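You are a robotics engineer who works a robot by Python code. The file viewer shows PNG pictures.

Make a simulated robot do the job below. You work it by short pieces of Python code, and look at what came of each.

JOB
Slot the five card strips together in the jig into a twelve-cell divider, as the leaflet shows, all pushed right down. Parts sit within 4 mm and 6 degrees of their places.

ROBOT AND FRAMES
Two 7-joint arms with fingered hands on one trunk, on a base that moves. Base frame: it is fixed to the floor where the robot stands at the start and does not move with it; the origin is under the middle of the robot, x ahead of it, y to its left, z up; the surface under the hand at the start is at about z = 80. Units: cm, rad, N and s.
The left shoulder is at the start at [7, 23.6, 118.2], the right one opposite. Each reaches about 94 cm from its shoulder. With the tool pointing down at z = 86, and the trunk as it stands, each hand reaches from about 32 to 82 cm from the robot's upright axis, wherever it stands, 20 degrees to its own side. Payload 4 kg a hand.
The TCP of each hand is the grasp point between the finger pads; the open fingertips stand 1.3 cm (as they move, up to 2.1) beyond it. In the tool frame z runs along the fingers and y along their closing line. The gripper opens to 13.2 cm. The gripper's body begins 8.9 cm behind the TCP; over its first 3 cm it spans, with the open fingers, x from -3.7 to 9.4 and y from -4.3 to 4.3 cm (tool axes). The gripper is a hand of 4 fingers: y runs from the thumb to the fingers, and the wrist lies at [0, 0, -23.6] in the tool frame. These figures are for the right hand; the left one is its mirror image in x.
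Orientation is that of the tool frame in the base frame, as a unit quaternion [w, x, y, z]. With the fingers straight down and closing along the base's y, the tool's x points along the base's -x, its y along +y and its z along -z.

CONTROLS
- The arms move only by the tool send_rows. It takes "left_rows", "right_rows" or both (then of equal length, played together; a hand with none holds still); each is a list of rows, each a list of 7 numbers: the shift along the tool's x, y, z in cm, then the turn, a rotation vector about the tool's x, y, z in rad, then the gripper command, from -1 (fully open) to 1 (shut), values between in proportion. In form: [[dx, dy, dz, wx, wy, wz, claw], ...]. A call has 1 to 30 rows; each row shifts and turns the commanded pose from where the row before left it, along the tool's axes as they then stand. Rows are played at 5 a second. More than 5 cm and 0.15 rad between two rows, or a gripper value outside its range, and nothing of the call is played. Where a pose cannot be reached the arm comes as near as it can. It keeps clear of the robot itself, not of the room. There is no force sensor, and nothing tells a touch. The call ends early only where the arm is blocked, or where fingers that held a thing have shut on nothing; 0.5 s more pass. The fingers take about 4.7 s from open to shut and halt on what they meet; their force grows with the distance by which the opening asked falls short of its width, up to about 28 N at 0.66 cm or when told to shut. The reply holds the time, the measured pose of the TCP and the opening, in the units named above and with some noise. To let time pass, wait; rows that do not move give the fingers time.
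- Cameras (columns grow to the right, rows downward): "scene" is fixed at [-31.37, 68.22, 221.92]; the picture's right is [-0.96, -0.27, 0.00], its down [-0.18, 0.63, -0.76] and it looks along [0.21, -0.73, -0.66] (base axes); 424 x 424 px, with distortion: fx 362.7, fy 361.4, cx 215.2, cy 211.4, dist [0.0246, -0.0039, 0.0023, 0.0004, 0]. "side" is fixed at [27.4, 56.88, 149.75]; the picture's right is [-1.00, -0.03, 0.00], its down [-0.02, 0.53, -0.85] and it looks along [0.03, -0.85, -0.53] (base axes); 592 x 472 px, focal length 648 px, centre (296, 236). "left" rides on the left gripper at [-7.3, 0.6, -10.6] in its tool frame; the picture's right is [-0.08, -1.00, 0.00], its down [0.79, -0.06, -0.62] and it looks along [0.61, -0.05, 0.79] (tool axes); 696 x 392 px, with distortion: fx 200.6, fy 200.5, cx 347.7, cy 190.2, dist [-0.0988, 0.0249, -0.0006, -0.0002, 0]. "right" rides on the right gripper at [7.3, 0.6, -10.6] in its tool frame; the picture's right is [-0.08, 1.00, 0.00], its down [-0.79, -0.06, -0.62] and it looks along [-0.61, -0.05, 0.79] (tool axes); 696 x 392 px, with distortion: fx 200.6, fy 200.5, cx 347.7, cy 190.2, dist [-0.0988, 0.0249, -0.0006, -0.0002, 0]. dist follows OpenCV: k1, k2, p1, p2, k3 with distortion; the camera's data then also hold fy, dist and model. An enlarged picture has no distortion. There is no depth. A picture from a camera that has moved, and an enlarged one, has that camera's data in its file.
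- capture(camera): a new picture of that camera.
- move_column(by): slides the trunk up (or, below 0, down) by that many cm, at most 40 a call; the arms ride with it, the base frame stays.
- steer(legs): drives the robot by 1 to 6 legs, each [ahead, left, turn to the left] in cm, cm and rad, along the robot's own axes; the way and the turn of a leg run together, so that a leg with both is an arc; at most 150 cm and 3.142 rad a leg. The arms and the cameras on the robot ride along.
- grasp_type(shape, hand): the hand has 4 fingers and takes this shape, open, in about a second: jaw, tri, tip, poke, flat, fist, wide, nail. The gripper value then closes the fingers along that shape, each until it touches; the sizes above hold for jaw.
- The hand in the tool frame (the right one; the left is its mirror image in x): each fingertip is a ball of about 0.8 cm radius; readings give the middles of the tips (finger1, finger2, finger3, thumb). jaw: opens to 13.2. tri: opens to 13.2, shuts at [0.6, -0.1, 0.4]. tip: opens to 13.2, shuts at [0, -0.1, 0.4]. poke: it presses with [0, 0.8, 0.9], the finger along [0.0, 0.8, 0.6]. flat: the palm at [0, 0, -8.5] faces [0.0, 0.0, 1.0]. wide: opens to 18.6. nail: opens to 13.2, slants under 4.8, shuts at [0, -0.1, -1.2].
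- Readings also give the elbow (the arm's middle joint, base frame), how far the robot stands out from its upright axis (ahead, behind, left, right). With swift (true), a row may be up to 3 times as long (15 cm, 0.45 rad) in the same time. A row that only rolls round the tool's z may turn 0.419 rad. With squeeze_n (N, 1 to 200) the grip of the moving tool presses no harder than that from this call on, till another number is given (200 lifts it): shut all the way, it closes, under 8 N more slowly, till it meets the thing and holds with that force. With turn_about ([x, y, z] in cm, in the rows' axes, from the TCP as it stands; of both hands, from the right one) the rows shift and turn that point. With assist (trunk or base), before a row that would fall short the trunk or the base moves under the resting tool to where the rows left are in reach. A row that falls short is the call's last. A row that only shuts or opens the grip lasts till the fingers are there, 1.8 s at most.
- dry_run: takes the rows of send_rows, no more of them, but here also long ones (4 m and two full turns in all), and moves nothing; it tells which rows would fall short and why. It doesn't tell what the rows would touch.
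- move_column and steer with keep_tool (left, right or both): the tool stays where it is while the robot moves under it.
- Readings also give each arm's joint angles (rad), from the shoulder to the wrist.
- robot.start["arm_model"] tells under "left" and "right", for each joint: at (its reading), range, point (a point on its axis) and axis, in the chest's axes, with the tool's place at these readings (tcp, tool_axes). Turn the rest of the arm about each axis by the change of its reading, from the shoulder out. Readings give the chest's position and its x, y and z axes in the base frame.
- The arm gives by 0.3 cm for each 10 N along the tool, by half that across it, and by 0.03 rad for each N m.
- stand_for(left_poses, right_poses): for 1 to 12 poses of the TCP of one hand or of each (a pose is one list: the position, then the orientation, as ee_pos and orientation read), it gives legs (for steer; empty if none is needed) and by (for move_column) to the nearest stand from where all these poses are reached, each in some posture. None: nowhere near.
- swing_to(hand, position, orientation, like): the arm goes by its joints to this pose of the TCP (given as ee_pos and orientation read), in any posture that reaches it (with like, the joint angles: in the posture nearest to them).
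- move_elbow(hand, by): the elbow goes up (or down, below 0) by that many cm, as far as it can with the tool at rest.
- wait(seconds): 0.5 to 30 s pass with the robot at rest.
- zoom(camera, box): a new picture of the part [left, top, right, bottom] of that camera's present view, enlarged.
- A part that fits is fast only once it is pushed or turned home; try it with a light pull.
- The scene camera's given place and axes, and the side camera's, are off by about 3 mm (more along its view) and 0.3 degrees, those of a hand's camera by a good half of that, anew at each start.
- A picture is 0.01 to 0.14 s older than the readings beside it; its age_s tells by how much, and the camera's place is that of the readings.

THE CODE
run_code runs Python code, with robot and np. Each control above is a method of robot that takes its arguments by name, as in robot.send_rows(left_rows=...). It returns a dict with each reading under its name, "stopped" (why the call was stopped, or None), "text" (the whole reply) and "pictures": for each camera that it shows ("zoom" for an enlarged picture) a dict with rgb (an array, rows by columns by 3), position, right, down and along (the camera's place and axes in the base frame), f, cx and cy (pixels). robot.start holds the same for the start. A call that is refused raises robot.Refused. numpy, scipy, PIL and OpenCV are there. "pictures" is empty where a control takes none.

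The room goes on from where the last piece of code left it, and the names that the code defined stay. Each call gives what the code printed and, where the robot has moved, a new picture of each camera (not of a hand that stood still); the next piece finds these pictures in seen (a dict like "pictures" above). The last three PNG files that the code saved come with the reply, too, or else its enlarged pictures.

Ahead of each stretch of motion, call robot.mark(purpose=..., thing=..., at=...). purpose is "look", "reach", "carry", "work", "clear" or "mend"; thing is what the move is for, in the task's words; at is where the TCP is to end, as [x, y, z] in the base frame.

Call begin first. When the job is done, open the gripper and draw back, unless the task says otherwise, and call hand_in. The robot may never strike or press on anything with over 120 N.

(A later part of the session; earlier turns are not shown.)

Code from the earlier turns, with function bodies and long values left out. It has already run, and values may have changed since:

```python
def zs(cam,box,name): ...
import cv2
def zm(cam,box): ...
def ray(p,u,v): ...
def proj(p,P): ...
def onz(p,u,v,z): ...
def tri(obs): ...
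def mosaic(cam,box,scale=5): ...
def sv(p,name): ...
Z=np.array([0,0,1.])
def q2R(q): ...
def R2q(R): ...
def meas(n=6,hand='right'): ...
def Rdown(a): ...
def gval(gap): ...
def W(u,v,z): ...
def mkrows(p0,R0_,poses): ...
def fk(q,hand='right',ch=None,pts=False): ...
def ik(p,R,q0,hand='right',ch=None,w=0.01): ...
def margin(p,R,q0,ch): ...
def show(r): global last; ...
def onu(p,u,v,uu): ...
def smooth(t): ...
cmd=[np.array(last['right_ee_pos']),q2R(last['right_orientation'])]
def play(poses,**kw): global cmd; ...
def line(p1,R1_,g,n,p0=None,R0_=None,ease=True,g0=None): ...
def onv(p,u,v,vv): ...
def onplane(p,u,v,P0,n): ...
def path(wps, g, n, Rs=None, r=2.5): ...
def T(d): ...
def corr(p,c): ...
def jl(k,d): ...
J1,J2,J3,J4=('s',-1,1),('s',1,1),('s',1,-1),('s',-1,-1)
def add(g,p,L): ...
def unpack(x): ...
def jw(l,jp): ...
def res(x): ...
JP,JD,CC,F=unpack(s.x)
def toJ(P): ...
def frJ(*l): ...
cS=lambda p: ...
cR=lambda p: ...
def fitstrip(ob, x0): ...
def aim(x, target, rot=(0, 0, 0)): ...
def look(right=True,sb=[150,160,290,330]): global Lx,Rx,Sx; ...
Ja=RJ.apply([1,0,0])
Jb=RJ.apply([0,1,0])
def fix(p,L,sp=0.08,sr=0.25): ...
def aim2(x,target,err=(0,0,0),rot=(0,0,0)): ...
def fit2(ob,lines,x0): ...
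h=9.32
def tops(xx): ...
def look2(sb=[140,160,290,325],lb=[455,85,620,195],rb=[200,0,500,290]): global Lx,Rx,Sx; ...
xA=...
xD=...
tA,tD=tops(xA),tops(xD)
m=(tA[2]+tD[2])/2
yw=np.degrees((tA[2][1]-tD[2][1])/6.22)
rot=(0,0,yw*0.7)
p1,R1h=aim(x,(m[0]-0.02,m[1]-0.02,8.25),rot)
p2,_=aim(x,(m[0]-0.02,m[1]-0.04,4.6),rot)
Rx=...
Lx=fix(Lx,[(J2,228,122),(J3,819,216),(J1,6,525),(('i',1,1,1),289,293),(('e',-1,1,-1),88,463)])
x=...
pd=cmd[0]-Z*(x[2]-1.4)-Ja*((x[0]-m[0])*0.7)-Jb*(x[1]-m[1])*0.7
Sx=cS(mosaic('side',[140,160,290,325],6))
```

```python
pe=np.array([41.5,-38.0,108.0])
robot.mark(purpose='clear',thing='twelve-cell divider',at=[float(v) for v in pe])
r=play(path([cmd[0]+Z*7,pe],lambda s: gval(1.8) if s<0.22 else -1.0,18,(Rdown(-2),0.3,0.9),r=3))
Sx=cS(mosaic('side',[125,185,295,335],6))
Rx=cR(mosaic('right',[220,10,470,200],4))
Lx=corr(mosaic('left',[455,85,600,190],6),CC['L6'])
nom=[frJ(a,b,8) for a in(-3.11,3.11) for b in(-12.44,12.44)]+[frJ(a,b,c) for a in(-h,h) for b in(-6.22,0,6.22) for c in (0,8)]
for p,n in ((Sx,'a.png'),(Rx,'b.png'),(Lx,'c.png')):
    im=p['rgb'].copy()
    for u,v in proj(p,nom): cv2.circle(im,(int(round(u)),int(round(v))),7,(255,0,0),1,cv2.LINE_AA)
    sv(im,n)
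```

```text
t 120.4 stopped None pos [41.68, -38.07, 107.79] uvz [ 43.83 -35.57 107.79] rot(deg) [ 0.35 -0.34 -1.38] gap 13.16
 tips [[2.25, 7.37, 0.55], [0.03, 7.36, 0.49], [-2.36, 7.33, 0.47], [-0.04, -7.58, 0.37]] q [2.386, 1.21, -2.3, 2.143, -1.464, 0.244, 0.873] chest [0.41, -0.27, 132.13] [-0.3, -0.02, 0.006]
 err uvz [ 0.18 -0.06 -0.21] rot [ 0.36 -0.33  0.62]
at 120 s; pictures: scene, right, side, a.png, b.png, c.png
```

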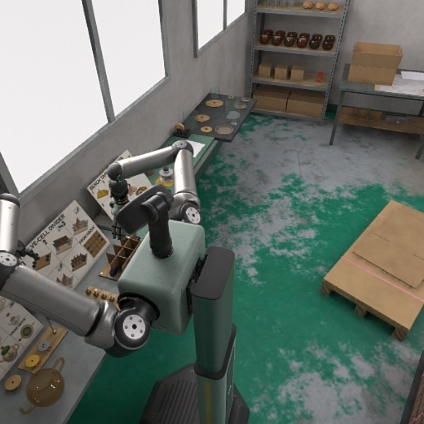

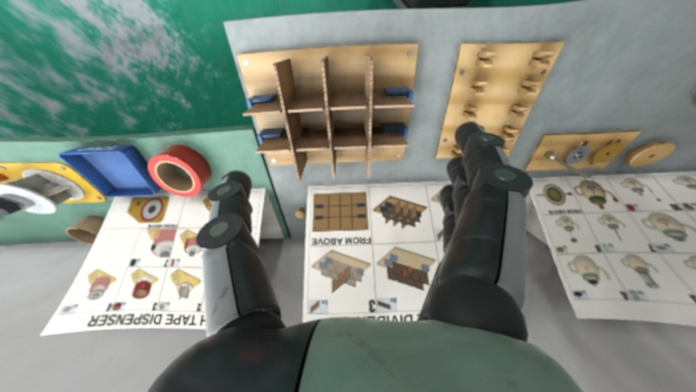

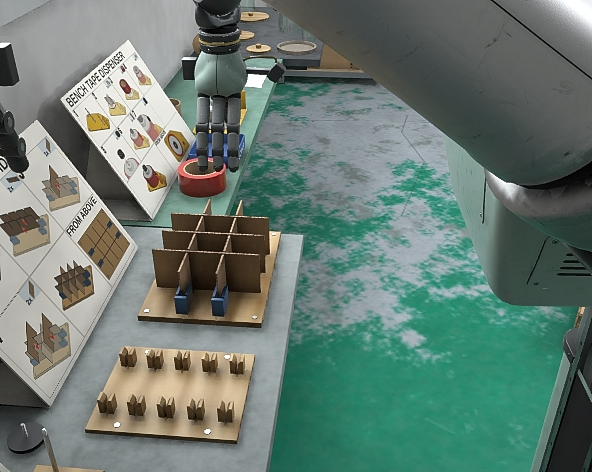

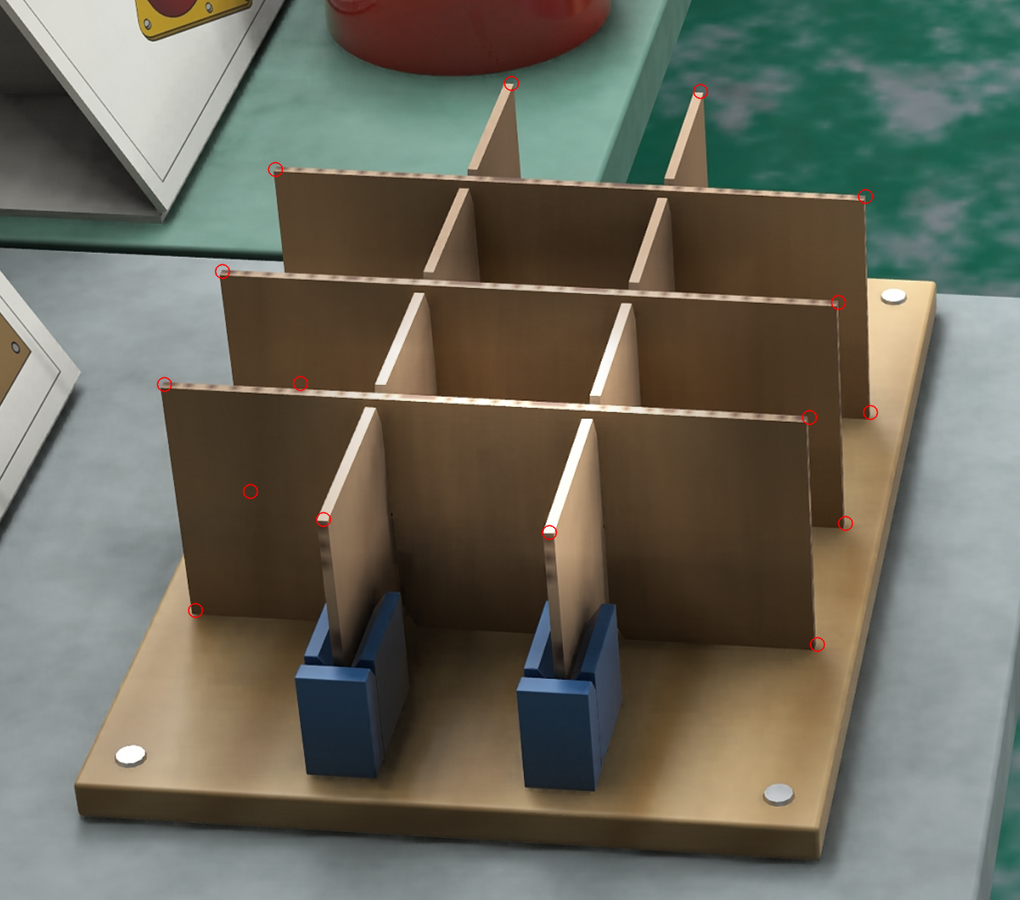

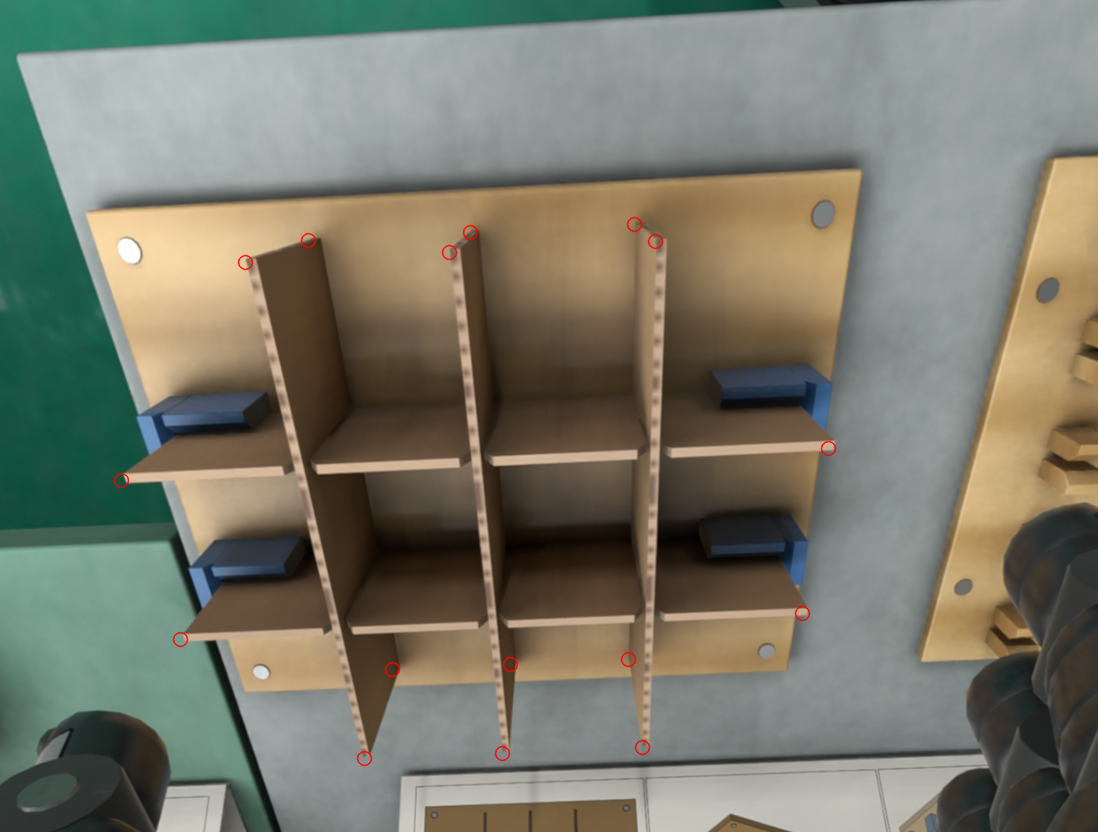

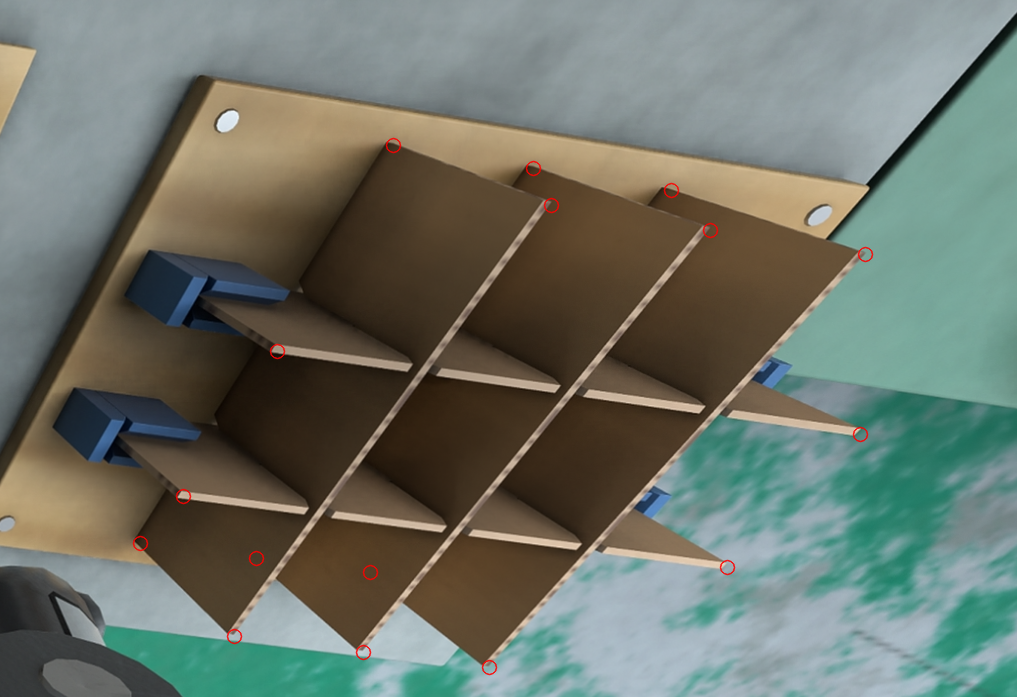

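Request:
hand_in()

```text
Handed in.
```

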